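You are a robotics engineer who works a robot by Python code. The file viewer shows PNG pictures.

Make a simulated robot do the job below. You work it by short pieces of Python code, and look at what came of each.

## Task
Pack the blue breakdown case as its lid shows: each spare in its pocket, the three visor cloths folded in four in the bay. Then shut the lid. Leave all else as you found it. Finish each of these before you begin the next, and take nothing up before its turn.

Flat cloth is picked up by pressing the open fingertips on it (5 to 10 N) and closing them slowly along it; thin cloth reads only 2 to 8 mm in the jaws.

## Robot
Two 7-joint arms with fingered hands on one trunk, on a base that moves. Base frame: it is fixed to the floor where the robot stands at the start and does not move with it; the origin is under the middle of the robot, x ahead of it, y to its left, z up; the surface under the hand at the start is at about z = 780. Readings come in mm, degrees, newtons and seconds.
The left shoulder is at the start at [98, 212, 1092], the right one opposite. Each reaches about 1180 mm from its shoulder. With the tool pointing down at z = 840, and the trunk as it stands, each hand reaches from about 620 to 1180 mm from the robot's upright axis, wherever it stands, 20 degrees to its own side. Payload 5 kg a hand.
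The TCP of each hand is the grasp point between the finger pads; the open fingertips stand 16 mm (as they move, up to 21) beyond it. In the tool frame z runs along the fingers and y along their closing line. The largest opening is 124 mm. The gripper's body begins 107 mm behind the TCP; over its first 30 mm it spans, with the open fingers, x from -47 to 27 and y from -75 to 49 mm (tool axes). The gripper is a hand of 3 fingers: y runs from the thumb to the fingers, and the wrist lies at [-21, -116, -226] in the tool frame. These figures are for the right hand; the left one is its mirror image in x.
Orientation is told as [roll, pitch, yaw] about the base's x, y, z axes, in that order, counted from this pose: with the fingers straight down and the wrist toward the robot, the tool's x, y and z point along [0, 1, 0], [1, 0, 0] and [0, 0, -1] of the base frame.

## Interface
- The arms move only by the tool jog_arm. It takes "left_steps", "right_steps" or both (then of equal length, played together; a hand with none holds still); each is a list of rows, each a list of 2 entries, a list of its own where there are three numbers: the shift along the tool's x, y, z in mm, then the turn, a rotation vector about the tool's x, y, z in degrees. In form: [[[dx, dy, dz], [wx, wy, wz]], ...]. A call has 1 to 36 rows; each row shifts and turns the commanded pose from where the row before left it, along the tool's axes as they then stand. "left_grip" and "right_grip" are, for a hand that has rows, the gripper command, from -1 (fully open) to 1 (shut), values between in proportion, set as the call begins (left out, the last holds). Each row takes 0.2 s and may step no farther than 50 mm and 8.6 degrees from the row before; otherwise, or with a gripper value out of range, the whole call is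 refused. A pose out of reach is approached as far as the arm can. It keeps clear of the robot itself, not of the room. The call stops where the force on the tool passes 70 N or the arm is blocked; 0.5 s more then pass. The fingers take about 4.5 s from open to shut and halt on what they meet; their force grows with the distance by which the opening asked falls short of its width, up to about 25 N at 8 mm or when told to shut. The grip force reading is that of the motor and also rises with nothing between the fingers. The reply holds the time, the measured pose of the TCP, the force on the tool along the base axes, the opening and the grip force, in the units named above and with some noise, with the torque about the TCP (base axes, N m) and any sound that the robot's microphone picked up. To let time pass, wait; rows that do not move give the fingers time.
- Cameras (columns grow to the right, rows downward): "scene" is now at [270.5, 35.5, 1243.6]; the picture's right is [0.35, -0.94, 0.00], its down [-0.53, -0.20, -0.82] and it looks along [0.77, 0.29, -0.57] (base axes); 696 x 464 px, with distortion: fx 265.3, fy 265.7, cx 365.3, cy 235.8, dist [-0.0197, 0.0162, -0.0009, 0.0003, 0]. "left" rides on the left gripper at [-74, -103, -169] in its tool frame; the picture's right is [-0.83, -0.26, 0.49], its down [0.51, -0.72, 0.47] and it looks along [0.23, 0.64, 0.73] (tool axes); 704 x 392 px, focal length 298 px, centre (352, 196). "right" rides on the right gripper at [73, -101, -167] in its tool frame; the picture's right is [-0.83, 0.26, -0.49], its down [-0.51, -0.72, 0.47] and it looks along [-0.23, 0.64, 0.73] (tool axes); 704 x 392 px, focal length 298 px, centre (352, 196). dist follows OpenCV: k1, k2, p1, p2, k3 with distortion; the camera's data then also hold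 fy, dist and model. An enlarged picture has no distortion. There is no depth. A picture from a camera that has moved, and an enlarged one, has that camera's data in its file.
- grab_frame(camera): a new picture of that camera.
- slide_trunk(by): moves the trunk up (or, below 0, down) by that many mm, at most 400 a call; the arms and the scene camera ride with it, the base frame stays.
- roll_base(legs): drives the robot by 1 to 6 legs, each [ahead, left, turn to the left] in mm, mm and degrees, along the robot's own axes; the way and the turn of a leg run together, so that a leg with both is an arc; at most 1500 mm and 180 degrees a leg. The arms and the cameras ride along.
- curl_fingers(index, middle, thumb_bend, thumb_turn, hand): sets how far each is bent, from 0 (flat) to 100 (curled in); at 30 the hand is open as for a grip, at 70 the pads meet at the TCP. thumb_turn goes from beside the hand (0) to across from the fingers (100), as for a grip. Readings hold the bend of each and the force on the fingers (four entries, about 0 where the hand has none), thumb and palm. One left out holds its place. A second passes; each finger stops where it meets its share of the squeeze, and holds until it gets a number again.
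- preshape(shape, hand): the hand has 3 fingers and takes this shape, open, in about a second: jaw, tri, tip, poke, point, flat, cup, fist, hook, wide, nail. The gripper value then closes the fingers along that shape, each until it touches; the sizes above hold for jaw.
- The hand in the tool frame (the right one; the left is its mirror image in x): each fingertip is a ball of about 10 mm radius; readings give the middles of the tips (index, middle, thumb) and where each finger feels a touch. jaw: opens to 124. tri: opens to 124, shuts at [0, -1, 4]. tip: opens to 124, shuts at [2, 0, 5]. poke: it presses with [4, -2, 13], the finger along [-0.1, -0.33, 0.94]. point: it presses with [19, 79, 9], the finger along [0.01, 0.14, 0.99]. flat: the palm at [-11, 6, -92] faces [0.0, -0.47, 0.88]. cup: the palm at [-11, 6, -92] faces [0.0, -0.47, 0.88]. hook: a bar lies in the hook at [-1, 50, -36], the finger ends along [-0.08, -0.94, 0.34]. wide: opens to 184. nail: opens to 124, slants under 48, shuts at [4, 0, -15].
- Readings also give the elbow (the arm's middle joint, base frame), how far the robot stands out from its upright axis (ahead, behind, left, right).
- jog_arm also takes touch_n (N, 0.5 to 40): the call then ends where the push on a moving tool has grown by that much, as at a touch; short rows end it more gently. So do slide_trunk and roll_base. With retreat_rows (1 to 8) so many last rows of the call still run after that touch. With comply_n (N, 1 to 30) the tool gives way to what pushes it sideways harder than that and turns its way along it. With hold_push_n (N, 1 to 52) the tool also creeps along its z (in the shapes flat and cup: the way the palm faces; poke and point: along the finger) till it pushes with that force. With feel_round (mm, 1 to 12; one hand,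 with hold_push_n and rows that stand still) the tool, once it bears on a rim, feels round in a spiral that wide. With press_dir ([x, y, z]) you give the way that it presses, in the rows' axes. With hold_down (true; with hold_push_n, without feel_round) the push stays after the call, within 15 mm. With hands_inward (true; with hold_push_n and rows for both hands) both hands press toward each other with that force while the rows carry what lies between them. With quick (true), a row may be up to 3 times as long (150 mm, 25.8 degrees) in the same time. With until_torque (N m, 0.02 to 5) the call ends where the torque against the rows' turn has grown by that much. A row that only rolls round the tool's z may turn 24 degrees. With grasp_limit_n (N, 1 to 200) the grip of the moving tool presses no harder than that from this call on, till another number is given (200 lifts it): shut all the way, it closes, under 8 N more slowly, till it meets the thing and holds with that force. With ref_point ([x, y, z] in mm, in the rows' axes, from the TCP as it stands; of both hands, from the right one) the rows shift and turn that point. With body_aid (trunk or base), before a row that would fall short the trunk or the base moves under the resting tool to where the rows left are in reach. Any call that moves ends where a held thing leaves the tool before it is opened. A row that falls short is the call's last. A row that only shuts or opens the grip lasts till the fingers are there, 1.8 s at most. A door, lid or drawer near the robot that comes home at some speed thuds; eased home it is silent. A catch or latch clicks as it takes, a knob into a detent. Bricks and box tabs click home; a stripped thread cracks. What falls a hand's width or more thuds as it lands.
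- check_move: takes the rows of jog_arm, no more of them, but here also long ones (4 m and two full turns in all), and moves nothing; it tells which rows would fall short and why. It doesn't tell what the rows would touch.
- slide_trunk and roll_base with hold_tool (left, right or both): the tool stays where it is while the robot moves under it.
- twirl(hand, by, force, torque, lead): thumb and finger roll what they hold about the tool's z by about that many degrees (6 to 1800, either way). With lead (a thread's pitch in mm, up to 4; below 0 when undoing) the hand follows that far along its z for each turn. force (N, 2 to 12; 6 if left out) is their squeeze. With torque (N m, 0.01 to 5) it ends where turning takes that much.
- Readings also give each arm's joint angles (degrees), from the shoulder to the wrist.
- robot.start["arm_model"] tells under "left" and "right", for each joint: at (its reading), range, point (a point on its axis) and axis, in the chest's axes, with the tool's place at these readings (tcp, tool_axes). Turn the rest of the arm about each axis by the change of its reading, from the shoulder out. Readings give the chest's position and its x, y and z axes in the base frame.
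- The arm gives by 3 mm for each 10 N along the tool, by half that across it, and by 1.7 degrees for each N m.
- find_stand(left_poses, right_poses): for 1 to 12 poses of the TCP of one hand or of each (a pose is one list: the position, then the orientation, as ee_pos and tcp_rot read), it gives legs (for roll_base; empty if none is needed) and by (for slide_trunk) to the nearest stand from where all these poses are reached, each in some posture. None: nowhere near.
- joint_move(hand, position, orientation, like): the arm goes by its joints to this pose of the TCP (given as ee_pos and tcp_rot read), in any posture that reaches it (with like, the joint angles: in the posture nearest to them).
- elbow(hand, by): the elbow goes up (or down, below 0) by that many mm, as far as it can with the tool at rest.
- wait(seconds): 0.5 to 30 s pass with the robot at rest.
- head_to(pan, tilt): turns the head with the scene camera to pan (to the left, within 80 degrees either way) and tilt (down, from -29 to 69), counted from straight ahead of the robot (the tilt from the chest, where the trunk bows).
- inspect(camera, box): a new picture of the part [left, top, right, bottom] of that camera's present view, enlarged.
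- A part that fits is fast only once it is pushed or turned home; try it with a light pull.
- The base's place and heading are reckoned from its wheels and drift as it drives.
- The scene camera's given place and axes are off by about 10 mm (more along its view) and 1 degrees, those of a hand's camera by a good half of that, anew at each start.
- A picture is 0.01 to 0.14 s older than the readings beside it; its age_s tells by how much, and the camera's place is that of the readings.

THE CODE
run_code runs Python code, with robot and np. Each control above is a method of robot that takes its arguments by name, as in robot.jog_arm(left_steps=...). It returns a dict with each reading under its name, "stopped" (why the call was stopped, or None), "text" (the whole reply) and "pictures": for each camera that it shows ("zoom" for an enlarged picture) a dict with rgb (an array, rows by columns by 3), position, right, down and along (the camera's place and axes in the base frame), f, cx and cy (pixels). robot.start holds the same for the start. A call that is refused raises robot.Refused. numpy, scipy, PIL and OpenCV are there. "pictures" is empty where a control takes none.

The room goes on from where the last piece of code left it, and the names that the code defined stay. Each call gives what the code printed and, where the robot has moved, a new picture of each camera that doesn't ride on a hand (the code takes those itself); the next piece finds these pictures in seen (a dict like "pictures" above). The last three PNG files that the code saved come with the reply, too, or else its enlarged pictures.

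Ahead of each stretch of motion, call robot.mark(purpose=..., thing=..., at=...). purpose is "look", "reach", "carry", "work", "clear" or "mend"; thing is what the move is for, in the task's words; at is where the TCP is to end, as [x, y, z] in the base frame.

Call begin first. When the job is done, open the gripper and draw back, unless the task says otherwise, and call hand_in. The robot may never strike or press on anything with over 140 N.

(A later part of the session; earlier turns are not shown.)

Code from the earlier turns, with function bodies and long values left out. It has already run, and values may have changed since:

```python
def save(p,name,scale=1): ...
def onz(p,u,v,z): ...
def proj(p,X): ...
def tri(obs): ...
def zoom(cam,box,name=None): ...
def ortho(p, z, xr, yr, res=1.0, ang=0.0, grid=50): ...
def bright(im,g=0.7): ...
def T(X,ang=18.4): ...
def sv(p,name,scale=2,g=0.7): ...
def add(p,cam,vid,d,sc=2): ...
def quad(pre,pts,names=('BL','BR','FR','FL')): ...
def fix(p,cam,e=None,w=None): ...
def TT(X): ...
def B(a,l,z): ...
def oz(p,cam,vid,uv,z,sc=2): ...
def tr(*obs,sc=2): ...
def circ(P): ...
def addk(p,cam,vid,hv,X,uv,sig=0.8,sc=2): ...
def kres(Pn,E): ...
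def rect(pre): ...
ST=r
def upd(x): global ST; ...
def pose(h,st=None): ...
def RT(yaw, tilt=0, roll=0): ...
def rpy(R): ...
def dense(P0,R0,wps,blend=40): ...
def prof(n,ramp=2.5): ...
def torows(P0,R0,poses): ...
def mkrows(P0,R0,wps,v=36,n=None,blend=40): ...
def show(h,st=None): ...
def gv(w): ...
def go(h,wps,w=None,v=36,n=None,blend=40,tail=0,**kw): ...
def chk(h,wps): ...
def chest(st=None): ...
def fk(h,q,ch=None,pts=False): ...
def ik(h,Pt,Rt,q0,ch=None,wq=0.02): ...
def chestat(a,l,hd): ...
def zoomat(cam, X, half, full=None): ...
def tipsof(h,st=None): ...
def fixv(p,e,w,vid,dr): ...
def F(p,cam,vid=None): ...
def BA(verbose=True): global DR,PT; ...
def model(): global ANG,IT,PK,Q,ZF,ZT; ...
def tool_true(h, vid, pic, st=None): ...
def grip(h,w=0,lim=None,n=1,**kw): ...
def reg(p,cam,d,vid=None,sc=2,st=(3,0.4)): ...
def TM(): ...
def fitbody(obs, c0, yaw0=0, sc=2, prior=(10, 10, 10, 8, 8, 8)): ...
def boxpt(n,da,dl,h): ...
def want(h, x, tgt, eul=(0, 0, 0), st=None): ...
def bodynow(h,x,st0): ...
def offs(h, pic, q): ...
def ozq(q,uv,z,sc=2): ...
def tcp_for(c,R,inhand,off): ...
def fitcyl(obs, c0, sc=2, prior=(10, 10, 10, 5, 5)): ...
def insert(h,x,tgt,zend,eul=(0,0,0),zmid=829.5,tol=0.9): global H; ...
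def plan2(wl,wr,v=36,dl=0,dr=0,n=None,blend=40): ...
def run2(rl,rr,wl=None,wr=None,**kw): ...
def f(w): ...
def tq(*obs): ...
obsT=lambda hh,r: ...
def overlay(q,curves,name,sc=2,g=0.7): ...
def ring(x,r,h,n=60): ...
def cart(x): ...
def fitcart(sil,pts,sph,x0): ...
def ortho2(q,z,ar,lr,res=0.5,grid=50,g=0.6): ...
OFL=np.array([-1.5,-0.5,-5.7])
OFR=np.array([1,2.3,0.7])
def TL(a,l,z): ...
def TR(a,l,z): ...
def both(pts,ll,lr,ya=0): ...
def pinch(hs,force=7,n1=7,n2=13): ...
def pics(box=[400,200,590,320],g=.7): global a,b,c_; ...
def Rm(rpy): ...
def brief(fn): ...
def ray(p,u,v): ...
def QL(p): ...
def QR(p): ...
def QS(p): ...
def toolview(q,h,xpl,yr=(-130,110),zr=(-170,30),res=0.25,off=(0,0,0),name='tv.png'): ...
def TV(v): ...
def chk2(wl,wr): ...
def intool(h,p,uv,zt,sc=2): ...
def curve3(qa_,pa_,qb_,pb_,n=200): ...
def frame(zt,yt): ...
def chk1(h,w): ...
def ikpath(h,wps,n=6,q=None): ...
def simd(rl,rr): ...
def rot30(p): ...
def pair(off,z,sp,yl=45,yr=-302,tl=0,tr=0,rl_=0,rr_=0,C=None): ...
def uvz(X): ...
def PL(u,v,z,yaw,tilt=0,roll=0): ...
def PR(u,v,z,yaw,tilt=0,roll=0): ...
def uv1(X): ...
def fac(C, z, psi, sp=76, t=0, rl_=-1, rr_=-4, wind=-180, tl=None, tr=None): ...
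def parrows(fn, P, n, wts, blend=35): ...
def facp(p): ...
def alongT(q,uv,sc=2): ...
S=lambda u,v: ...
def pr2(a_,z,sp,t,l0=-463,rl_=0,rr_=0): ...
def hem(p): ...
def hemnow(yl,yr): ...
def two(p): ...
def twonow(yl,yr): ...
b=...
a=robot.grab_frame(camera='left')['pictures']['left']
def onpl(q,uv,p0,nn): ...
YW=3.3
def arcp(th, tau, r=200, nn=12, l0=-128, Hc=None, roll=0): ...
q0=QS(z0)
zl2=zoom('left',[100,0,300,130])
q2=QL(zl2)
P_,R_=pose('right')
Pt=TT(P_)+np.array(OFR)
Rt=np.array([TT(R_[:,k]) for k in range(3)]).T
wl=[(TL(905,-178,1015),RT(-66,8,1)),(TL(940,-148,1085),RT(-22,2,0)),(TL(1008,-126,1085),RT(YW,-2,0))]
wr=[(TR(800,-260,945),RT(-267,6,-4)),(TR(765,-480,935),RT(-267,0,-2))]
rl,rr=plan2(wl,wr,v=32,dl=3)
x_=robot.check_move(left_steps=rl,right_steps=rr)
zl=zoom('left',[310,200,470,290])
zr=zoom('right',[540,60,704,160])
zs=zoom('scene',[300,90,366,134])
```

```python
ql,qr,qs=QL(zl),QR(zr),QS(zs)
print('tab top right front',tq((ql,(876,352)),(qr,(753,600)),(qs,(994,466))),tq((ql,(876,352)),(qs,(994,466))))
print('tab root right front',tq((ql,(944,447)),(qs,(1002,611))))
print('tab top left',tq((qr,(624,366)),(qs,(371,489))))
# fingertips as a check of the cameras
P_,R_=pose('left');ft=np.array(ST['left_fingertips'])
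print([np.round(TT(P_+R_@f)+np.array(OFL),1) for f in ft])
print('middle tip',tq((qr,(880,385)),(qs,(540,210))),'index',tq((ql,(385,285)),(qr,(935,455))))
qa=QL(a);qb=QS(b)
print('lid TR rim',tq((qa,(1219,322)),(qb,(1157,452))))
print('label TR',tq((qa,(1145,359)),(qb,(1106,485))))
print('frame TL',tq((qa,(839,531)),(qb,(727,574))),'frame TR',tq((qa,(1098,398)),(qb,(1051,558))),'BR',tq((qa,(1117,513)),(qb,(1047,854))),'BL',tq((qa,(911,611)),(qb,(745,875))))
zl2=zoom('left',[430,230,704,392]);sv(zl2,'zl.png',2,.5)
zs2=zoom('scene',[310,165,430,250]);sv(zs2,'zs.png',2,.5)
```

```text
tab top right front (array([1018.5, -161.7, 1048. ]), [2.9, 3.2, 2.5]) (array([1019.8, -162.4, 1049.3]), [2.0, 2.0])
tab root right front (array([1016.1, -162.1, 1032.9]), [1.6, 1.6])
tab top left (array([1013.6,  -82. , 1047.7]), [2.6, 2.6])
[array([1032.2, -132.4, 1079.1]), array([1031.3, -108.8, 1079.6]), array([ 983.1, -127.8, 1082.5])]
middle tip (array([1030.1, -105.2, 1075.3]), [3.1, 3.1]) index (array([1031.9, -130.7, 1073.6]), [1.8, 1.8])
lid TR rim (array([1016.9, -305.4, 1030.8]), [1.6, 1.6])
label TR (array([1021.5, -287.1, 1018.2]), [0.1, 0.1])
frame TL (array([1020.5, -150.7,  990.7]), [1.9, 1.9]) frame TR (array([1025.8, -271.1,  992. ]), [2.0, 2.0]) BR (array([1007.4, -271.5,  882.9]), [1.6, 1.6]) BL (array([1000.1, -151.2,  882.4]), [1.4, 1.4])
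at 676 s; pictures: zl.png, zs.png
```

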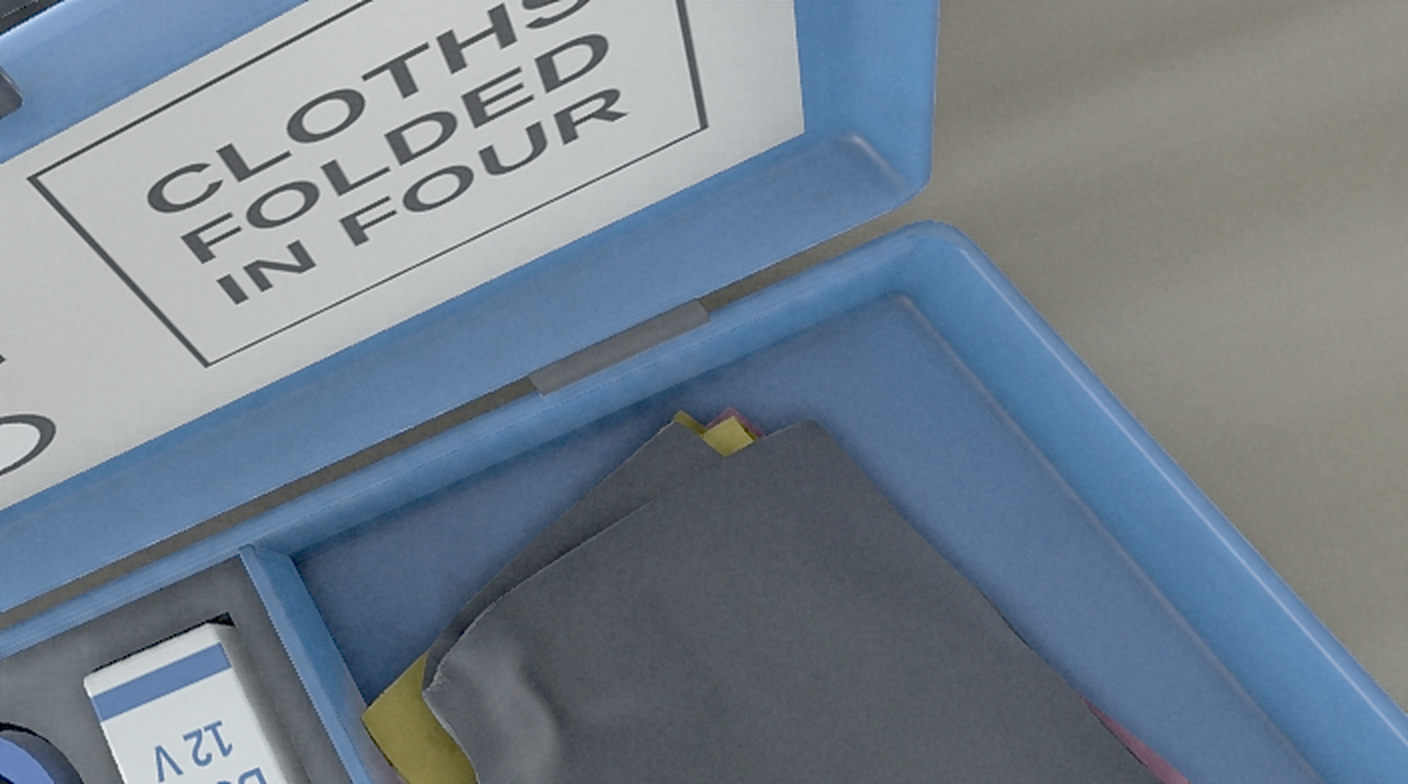

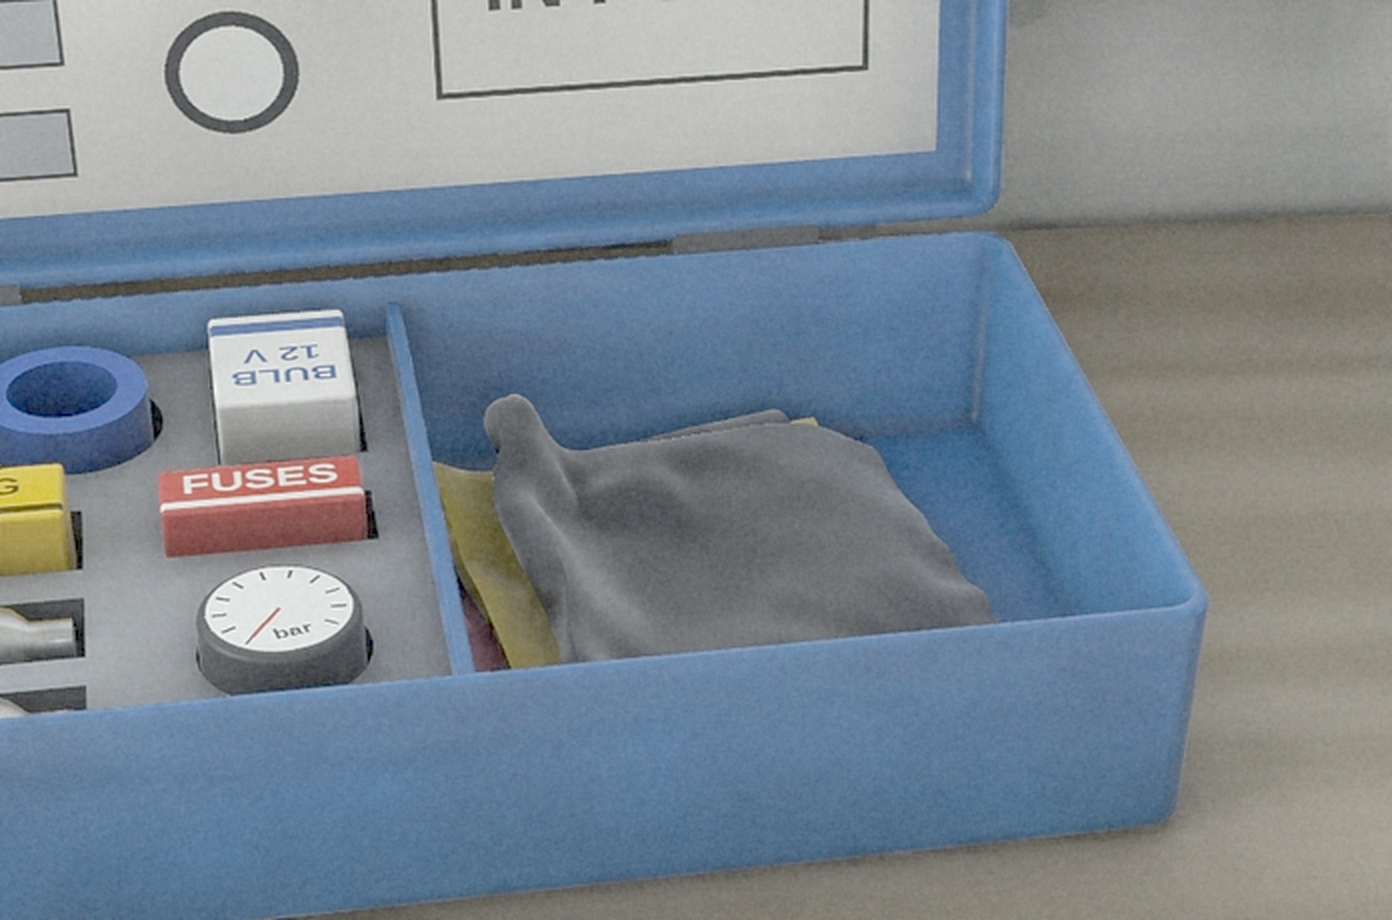

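```python
q1,q2=QL(zl2),QS(zs2)
print('hinge L',tq((q1,(535,382)),(q2,(672,243))),'hinge R',tq((q1,(703,309)),(q2,(818,235))))
print('case BR top',tq((q1,(937,228)),(q2,(995,237))),'lid BR rim',tq((q1,(926,190)),(q2,(993,207))))
print('grey lower BR',tq((q1,(674,421)),(q2,(783,412))),'upper',tq((q1,(815,421)),(q2,(872,446))))
print('horn',tq((q1,(432,688)),(q2,(512,398))))
print('right edge',[np.round(ozq(q1,uv,797)) for uv in [(815,421),(1000,610),(1165,780)]],[np.round(ozq(q2,uv,797)) for uv in [(872,446),(935,530),(990,610)]])
print('FR',np.round(ozq(q2,(1204,600),843),1),'front rim',np.round(ozq(q2,(460,678),843),1))
```

```text
hinge L (array([ 977.9, -214.4,  847.1]), [2.4, 2.4]) hinge R (array([ 979.9, -255.1,  846.5]), [1.7, 1.7])
case BR top (array([ 979.2, -305.3,  843.8]), [1.6, 1.6]) lid BR rim (array([ 986.1, -306.3,  849.7]), [2.2, 2.2])
grey lower BR (array([ 965.5, -242.7,  798.3]), [0.3, 0.3]) upper (array([ 956.4, -269.2,  791.1]), [1.6, 1.6])
horn (array([ 927.8, -163.1,  830.1]), [0.6, 0.6])
right edge [array([ 956., -270.,  797.]), array([ 911., -279.,  797.]), array([ 876., -286.,  797.])] [array([ 947., -266.,  797.]), array([ 903., -276.,  797.]), array([ 864., -283.,  797.])]
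FR [ 799.3 -317.4  843. ] front rim [ 786.  -143.2  843. ]
at 676 s; pictures: none, as the robot has not moved
```

```python
HC=np.array([976.,-125,845.]);WL=32;DD=10+WL/2
fY=np.array([np.cos(np.radians(YW)),np.sin(np.radians(YW)),0]);uZ=np.array([0,0,1.])
def lidpt(th,r,n_):
    t=np.radians(th);return HC+r*(-fY*np.cos(t)+uZ*np.sin(t))+n_*(fY*np.sin(t)+uZ*np.cos(t))
def lidpose(th,tau,rf=183.5,nf=36.5):
    t=np.radians(tau);zt=fY*np.sin(t)-uZ*np.cos(t);yt=fY*np.cos(t)+uZ*np.sin(t)
    return TL(*(lidpt(th,rf,nf)-DD*yt-5*zt)),RT(YW,tau,0)
wl=[lidpose(100,-4,222,33),lidpose(100,-6,184,36.5)]
print([np.round(TT(w[0])+np.array(OFL),1) for w in wl]);print(chk1('left',wl))
robot.mark(purpose='reach',thing='lid of the breakdown case, top edge at the tab',at=wl[-1][0].tolist())
go('left',wl,WL,v=14,blend=15)
a=robot.grab_frame(camera='left')['pictures']['left'];sv(a,'a.png',2,.6)
zr=zoom('right',[540,60,704,160]);sv(zr,'zr.png',2,.6)
print(ST['left_finger forces'])
```

```text
[array([1021.4, -122.4, 1064.7]), array([1018.5, -122.5, 1027.6])]
every row is in reach
left t 677.7 T [1020.4 -122.  1032.8] rpy [-0.2  5.8  3.4] w 31.9 gf 0.0 F [0.4, 0.7, -0.5] stop None chest z 1101.6
[0.1, 0.1, 0.0, 0.0, 0.0, 0.0]
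at 678 s; pictures: scene, a.png, zr.png
```

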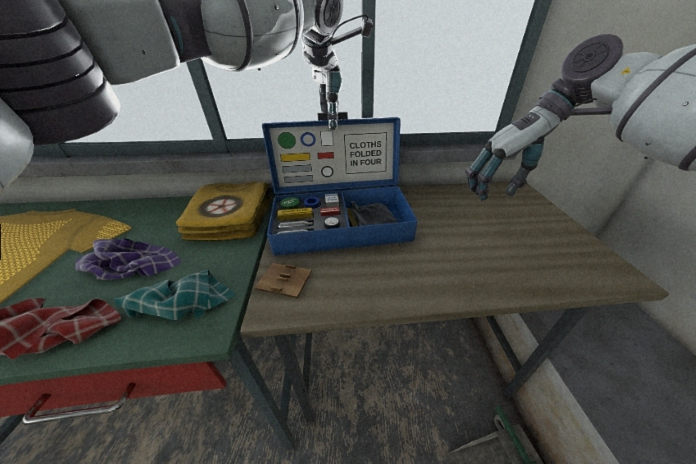

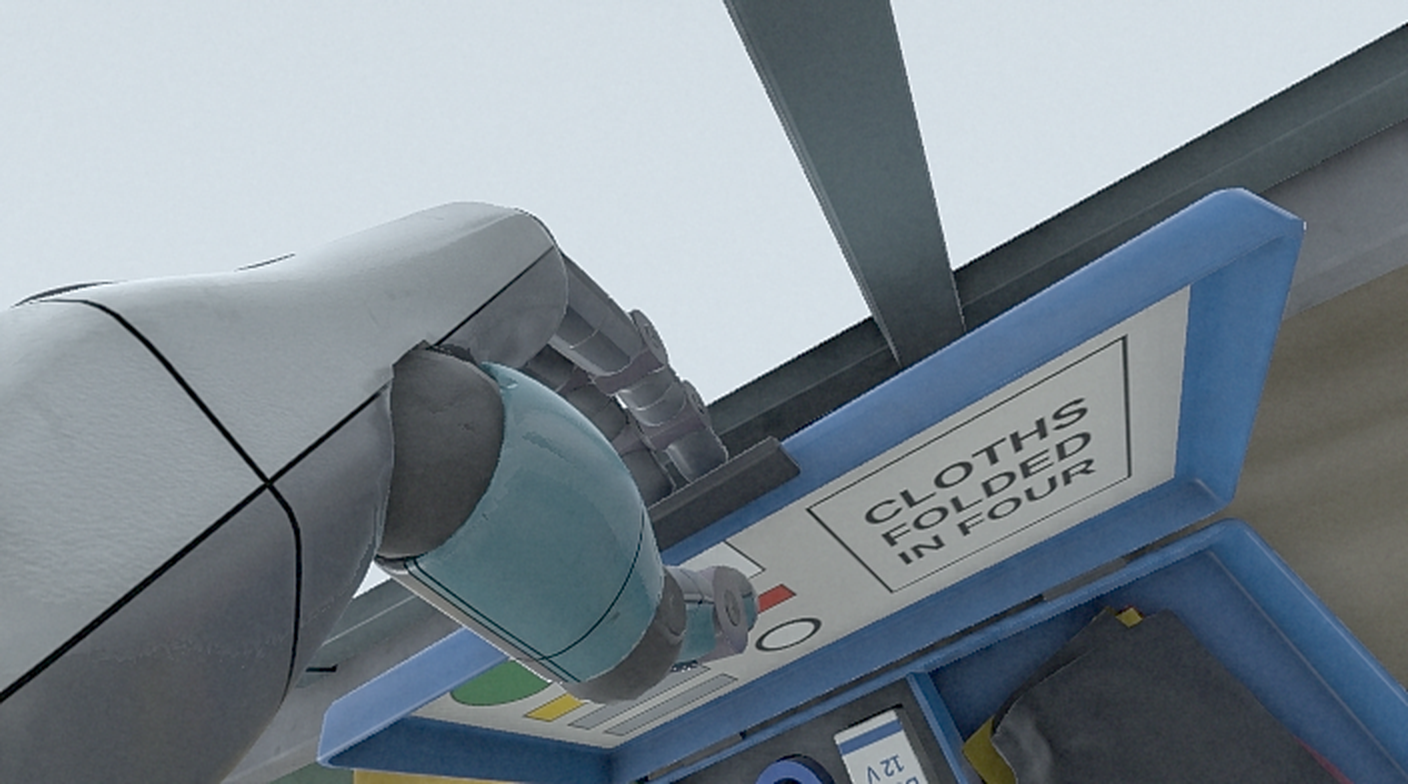

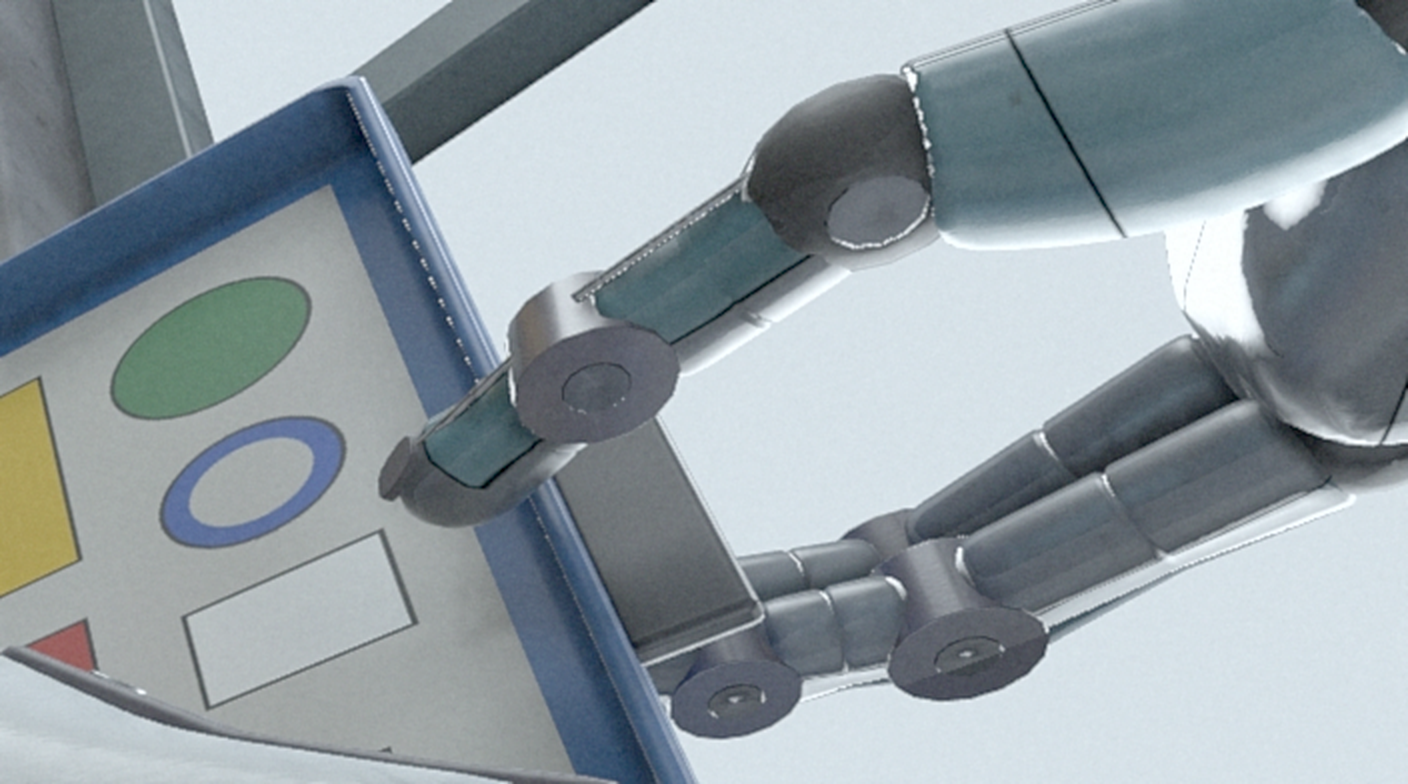

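```python
THS=[0,8,20,45,70,88,100];TAU=[60,56,48,31,11,-3,-6];RF=[180,181,181,182.5,184,183.5,184]
from scipy.interpolate import PchipInterpolator as _P
ftau=_P(THS,TAU);frf=_P(THS,RF)
def lp(th,nf=36.5): return lidpose(th,float(ftau(max(th,0))),float(frf(max(th,0))),nf)
def arcrows(t0,t1,n): return torows(*pose('left'),[lp(t0+(t1-t0)*u) for u in np.minimum(prof(n),1)])
rows=arcrows(100,58,13)
print(robot.check_move(left_steps=rows)['text'][:100])
robot.mark(purpose='work',thing='lid of the breakdown case, swing it shut',at=lp(0,31)[0].tolist())
x=upd(robot.jog_arm(left_steps=rows));show('left');print(x['stopped'],[l for l in x['text'].split('\n') if 'sound' in l],ST['left_finger forces'],ST['left_elbow'])
a=robot.grab_frame(camera='left')['pictures']['left'];sv(a,'a.png',2,.6)
c_=robot.grab_frame(camera='right')['pictures']['right'];sv(c_,'c.png',2,.6)
b=zoom('scene',[240,110,440,270]);sv(b,'b.png',2,.6)
```

```text
every row is in reach
left fingertips at the last pose, as now bent (base frame): [[918.0, 70.0, 102
left t 680.8 T [ 884.4 -129.1 1022.3] rpy [  0.  -20.8   3.2] w 32.5 gf 0.0 F [-0.1, 1.1, -0.6] stop None chest z 1104.0
None [] [0.0, 0.0, 0.0, 0.0, 0.3, 0.1] [440.8, 393.0, 1232.9]
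at 681 s; pictures: scene, a.png, c.png, b.png
```

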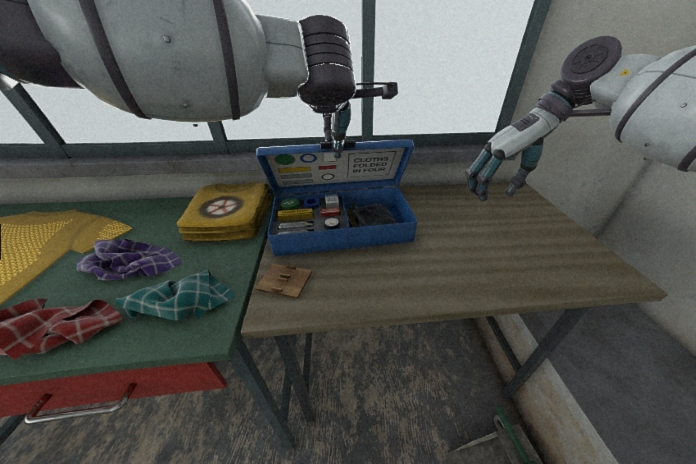

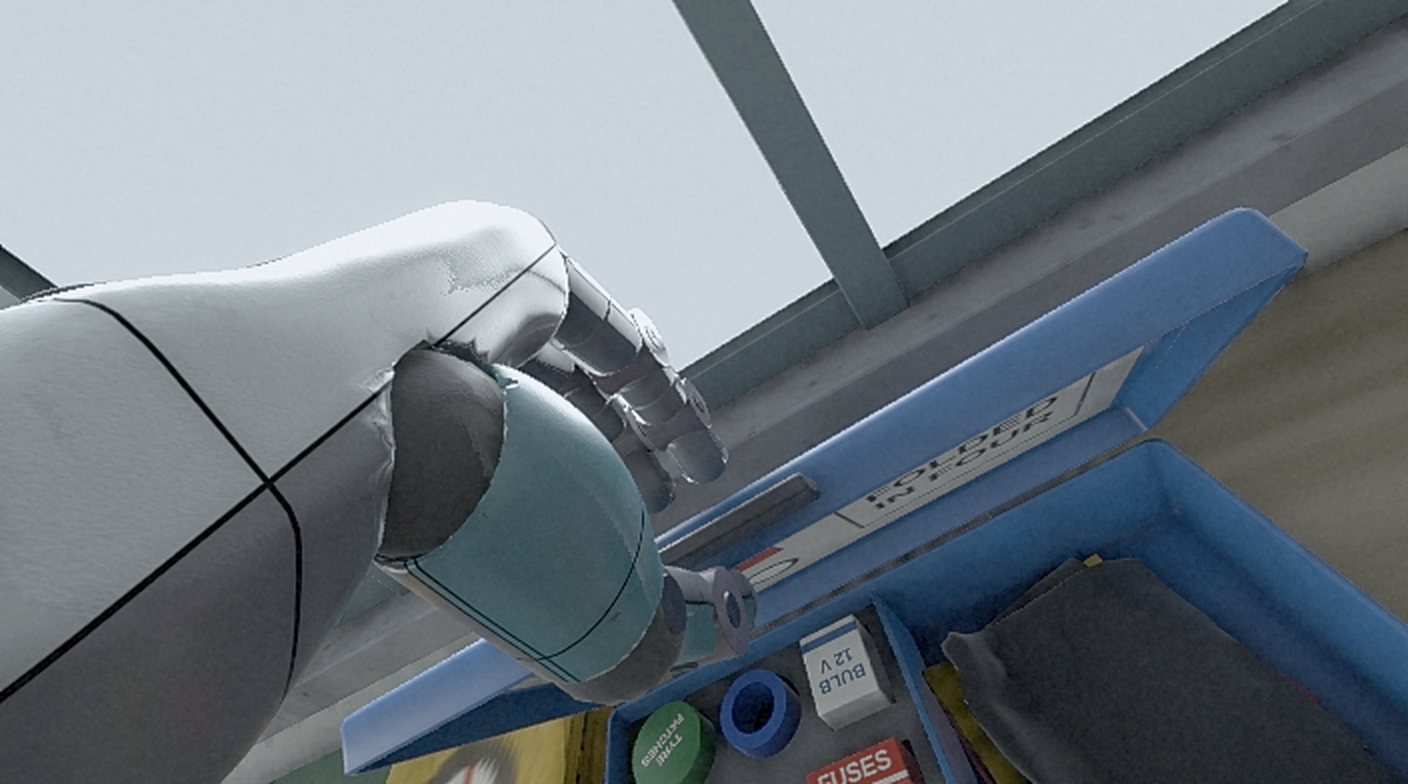

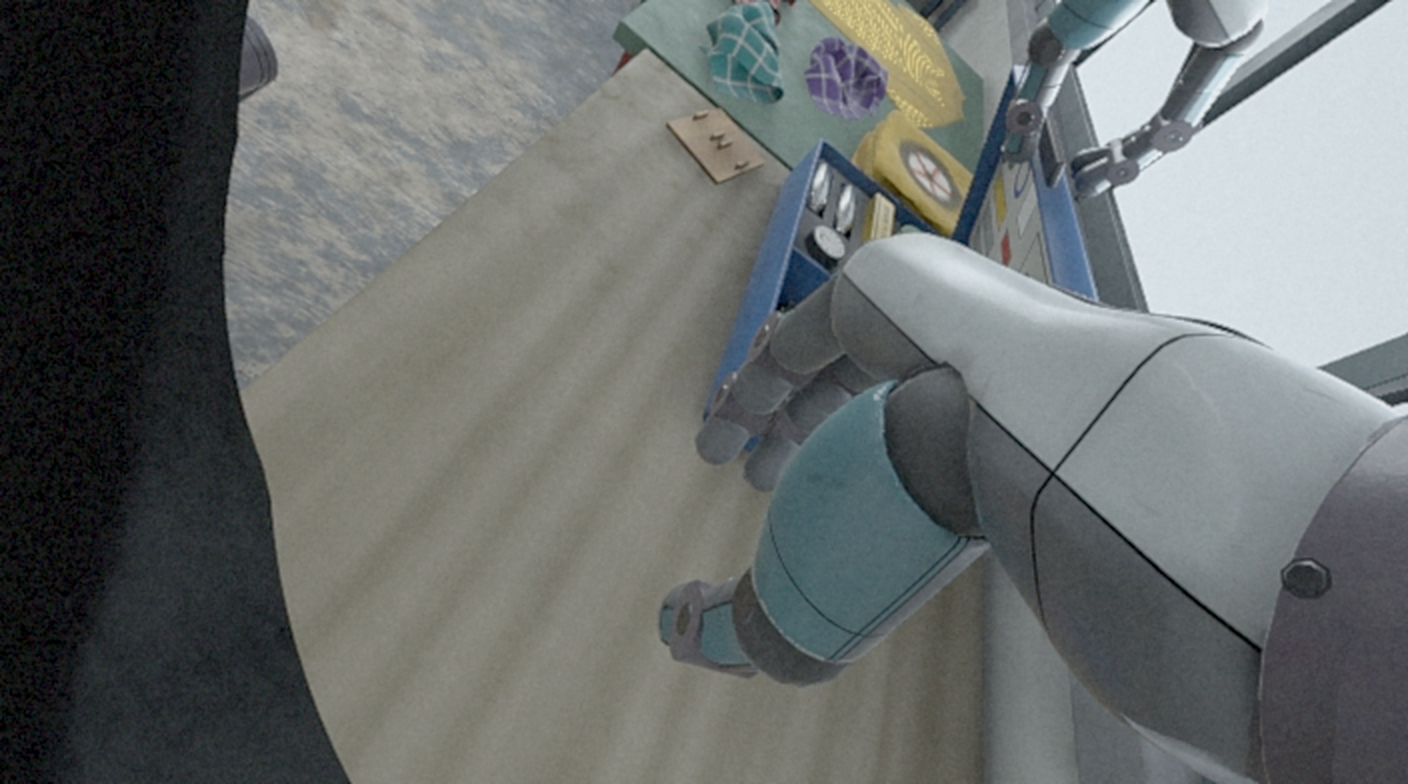

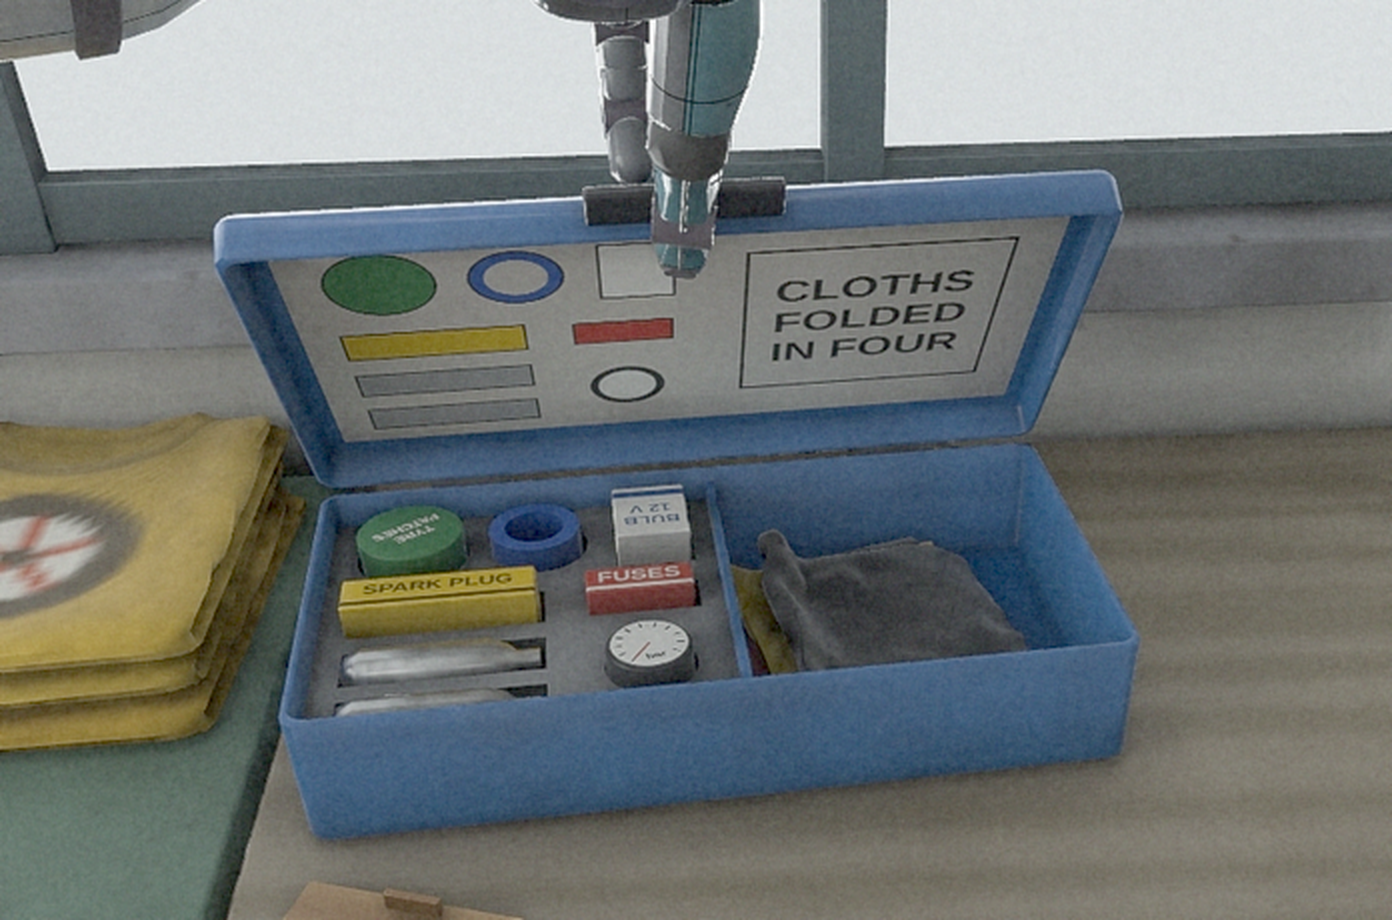

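```python
zl=zoom('left',[330,205,470,325]);sv(zl,'zl.png',2,.5)
zr=zoom('right',[480,30,620,130]);sv(zr,'zr.png',2,.5)
X,_e=tq((QL(a),(806,483)),(QS(b),(785,195)));d=X-HC;print(X,_e,np.hypot(d@fY,d[2]),np.degrees(np.arctan2(d[2],-d@fY)))
P_,R_=pose('left');ft=np.array(ST['left_fingertips'])
for f in ft:
    d=TT(P_+R_@f)+np.array(OFL)-HC;print(np.round(np.hypot(d@fY,d[2]),1),np.round(np.degrees(np.arctan2(d[2],-d@fY)),1))
for th in (30,15,7,3,0):
    p,R=lp(th,36.5 if th>0 else 31);tb=TT(p+R@ft[2])+np.array(OFL);print(th,np.round(tb,1),np.round(TT(p+R@ft[0])+np.array(OFL),1),'cam',np.round(TT(p+R@np.array([-74,-103,-169]))),'wrist',np.round(TT(p+R@np.array([21,-116,-226]))))
ikpath('left',[lp(30),lp(7),lp(0,31)])
```

```text
[ 874.3 -171.2 1017.5] [0.5, 0.5] 201.51127178873733 58.87263546423206
188.1 69.0
189.2 68.9
197.8 53.4
30 [ 796.  -135.4  933.2] [ 837.8 -141.1  966.7] cam [ 632. -219. 1018.] wrist [ 579. -126. 1053.]
15 [ 776.1 -136.5  886.3] [ 811.4 -142.6  926.5] cam [ 601. -220.  940.] wrist [ 542. -129.  966.]
7 [ 770.1 -136.9  859.5] [ 801.7 -143.2  902.7] cam [ 591. -221.  897.] wrist [ 531. -129.  918.]
3 [ 768.5 -137.   846.1] [ 798.5 -143.3  890.3] cam [ 588. -221.  877.] wrist [ 528. -129.  896.]
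0 [ 768.  -137.   830.5] [ 796.9 -143.4  875.5] cam [ 587. -221.  857.] wrist [ 526. -129.  874.]
   [ 141.   34. -112.  120.   16.  -87.  108.] 0.0
   [ 133.   30. -122.  122.   -8. -101.  117.] 0.0
   [ 130.   28. -125.  120.  -14. -105.  119.] 0.0
at 681 s; pictures: zl.png, zr.png
```

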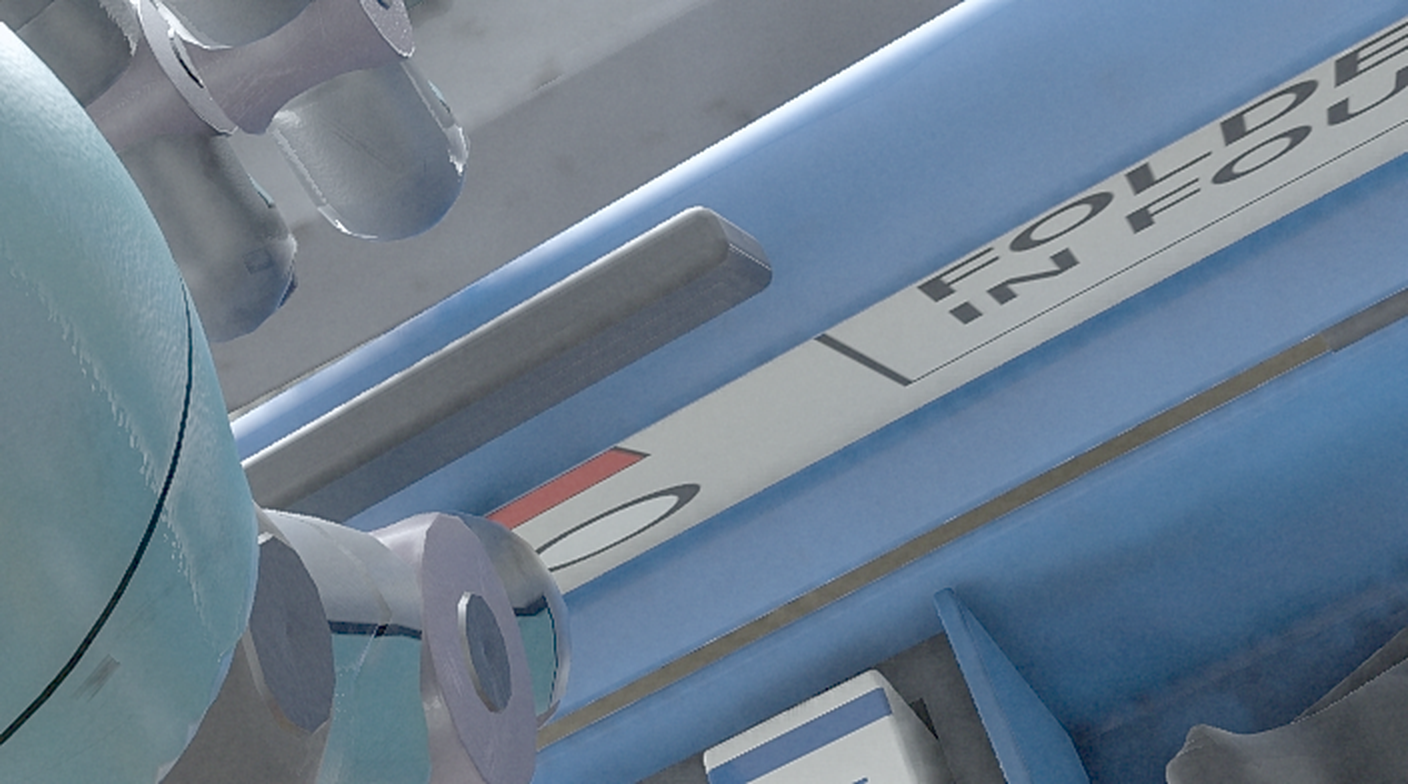

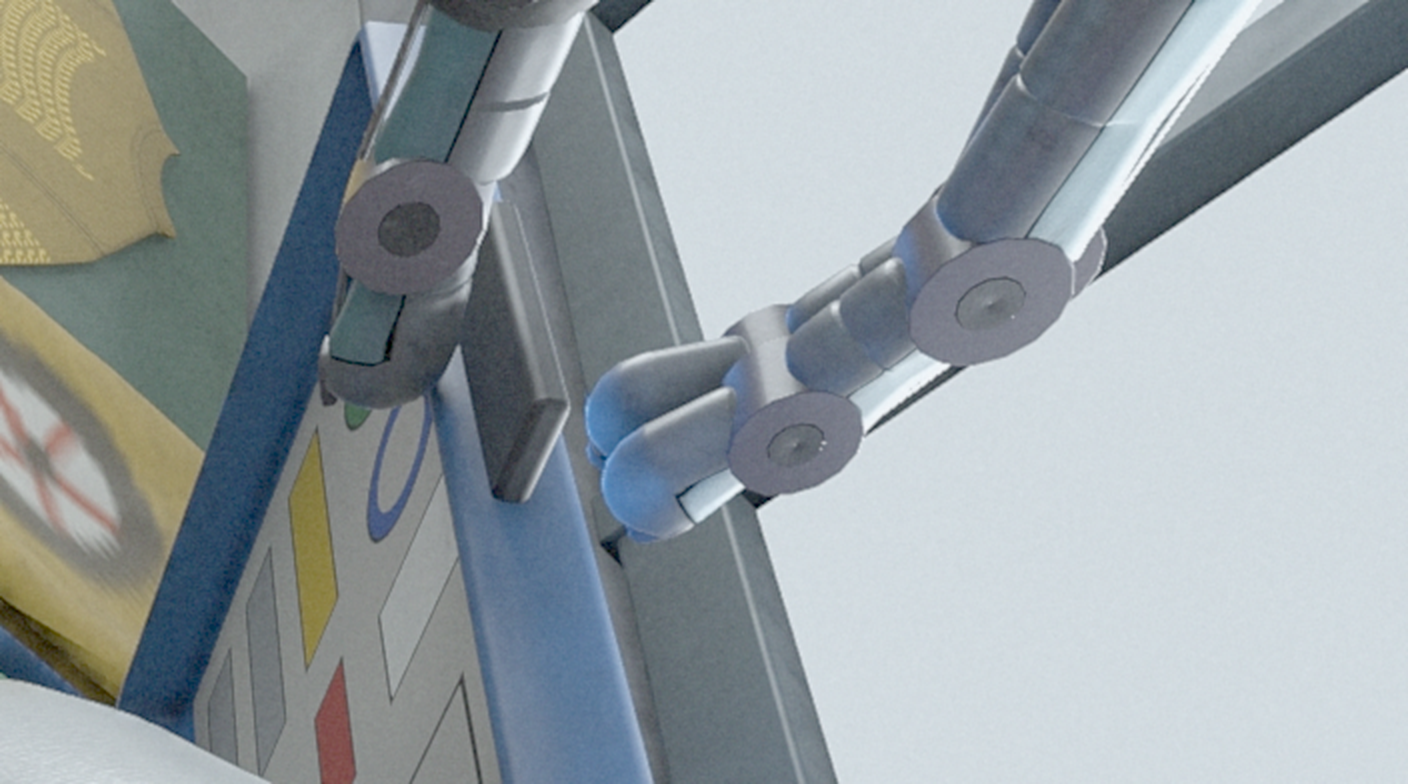

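```python
for nme,u1,u2 in [('end',(727,243),(546,402)),('root',(768,285),(497,497))]:
    X,_e=tq((QL(zl),u1),(QR(zr),u2));d=X-HC;print(nme,np.round(X,1),_e,np.hypot(d@fY,d[2]),np.degrees(np.arctan2(d[2],-d@fY)))
RF=[177,177.5,178,181.5,184,183.5,184];frf=_P(THS,RF)
rows=arcrows(58,8,16)
print(robot.check_move(left_steps=rows)['text'][:24])
x=upd(robot.jog_arm(left_steps=rows));show('left');print(x['stopped'],[l for l in x['text'].split('\n') if 'sound' in l],ST['left_finger forces'],ST['left_elbow'])
a=robot.grab_frame(camera='left')['pictures']['left'];sv(a,'a.png',2,.6)
c_=robot.grab_frame(camera='right')['pictures']['right'];sv(c_,'c.png',2,.6)
b=zoom('scene',[240,140,440,280]);sv(b,'b.png',2,.6)
```

```text
end [ 865.5 -173.8 1023.6] [0.7, 0.7] 211.40321044466108 57.634641975918186
root [ 874.4 -171.9 1008.6] [0.7, 0.7] 193.94369933348707 57.53395782829831
every row is in reach
le
left t 684.4 T [ 788.5 -135.9  893. ] rpy [  0.1 -56.    2.8] w 32.2 gf 0.1 F [0.2, 1.4, -1.6] stop None chest z 1104.9
None [] [0.0, 0.0, 0.0, 0.1, 1.1, 0.0] [476.0, 377.0, 1135.0]
at 684 s; pictures: scene, a.png, c.png, b.png
```

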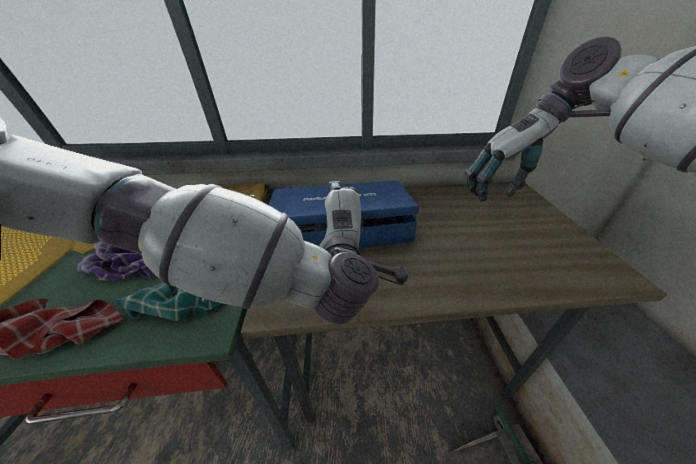

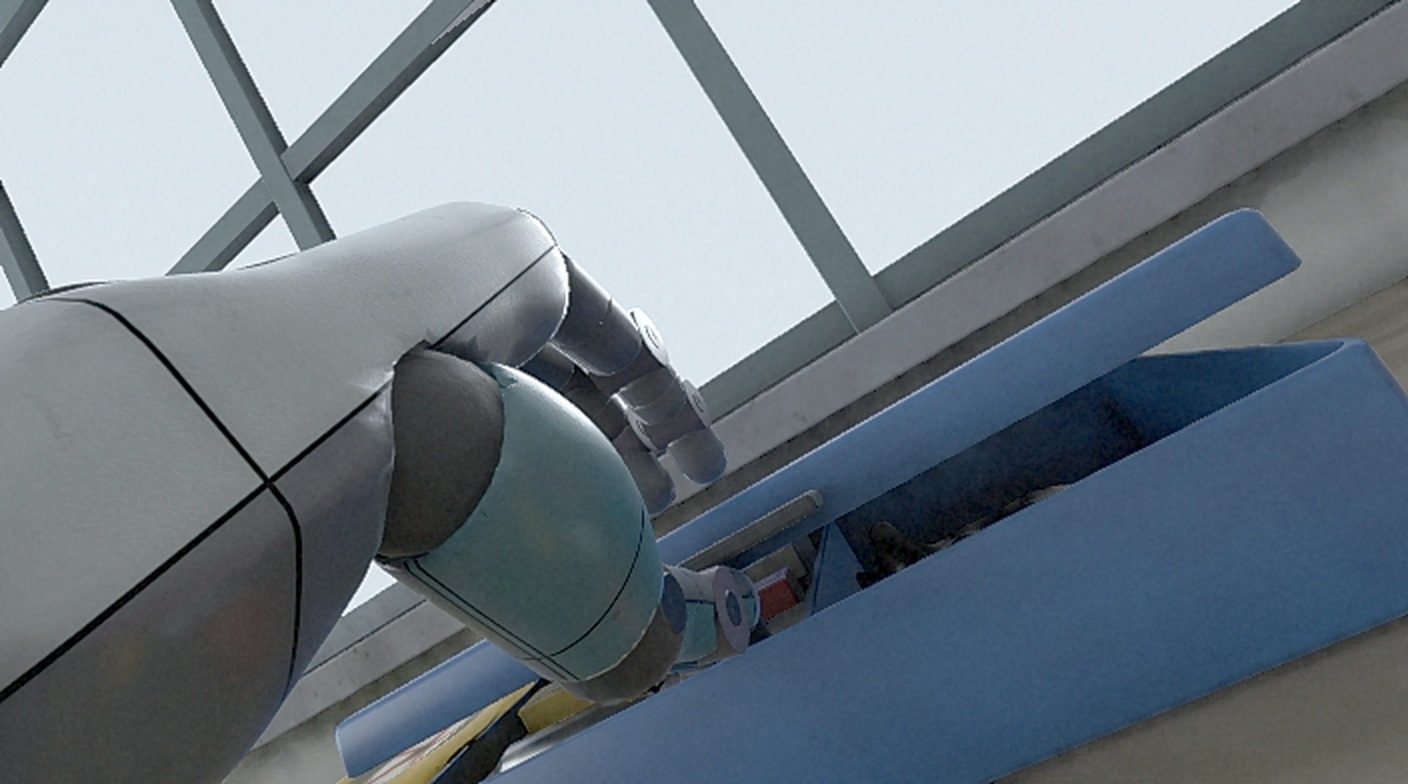

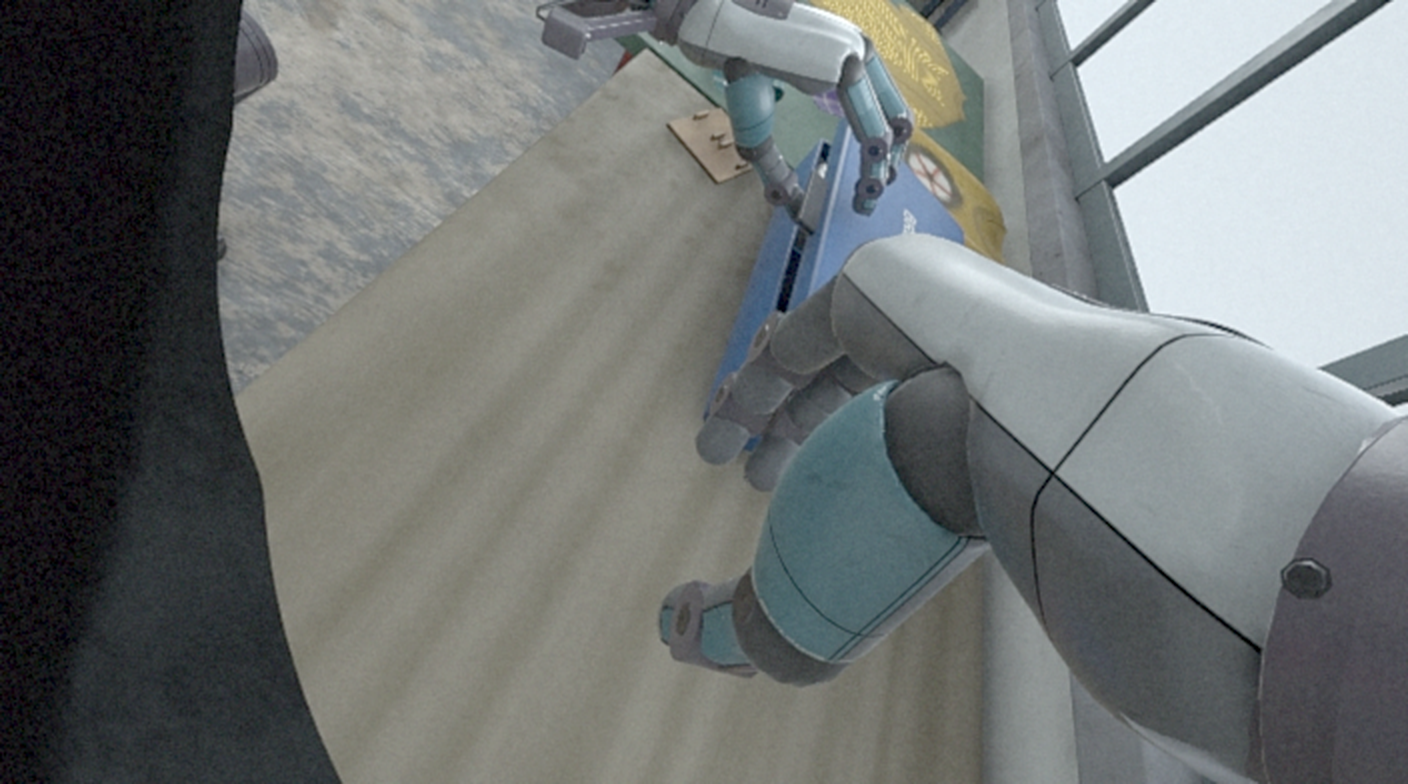

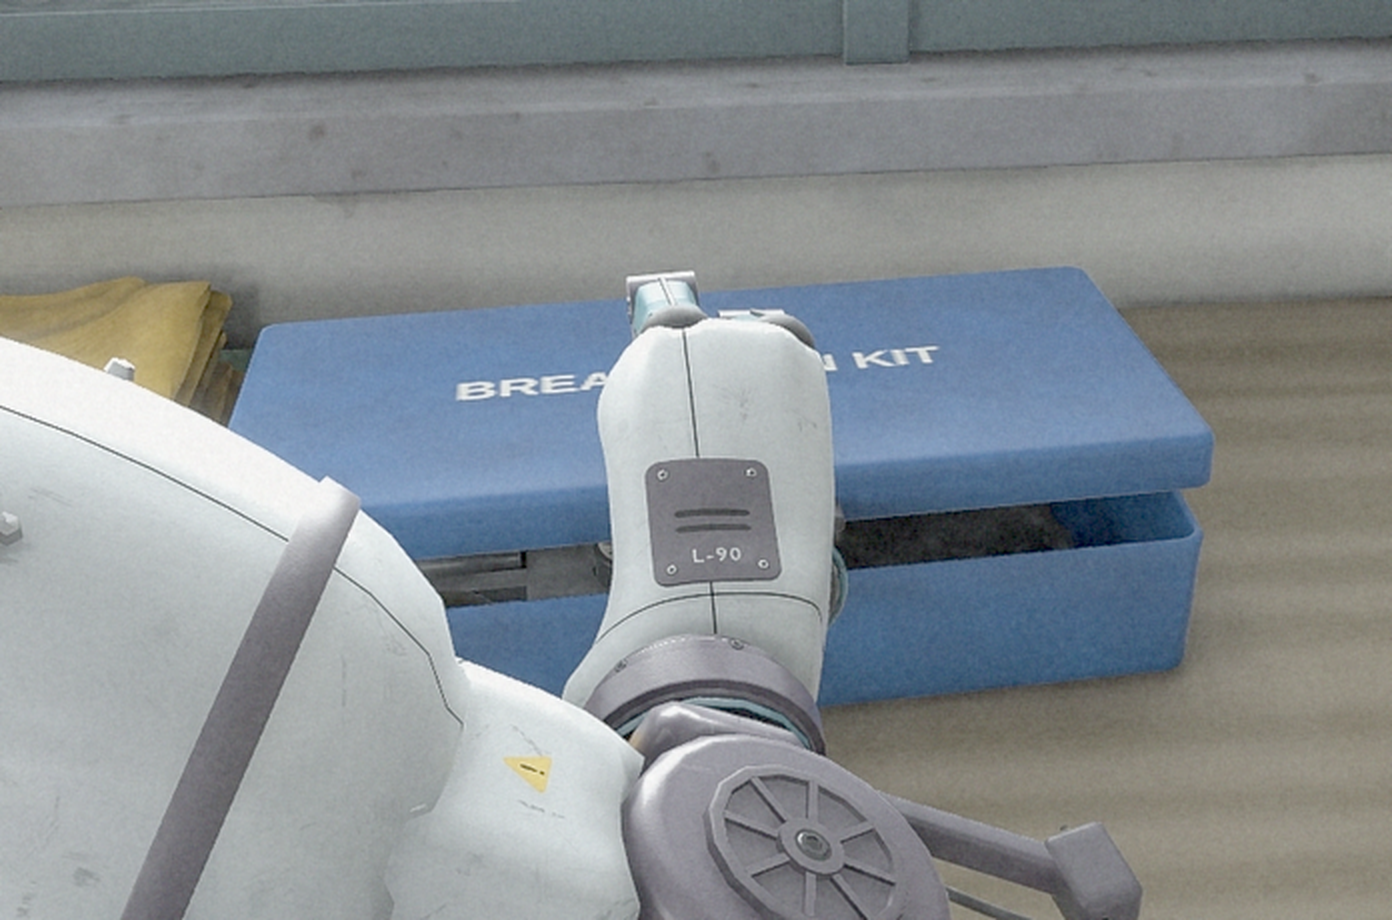

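```python
zl=zoom('left',[330,215,470,345]);sv(zl,'zl.png',2,.5)
zr=zoom('right',[350,65,470,135]);sv(zr,'zr.png',2,.5)
P_,R_=pose('left');ft=np.array(ST['left_fingertips']);print([np.round(TT(P_+R_@f)+np.array(OFL),1) for f in ft]);print(ST.get('left_touch'), [k for k in ST if k.startswith('left')])
```

```text
[array([ 806.2, -143.6,  905.5]), array([ 803.8, -119.2,  905.8]), array([ 774.3, -137. ,  862.6])]
[None, None, [0.0, -20.4, -5.3]] ['left_ee_pos', 'left_tcp_rot', 'left_ft_force', 'left_ft_torque', 'left_grip_width', 'left_finger_force', 'left_shape', 'left_bend', 'left_finger forces', 'left_fingertips', 'left_touch', 'left_joint angles', 'left_elbow', "left joints allow a turn about the tool's z of"]
at 684 s; pictures: zl.png, zr.png
```

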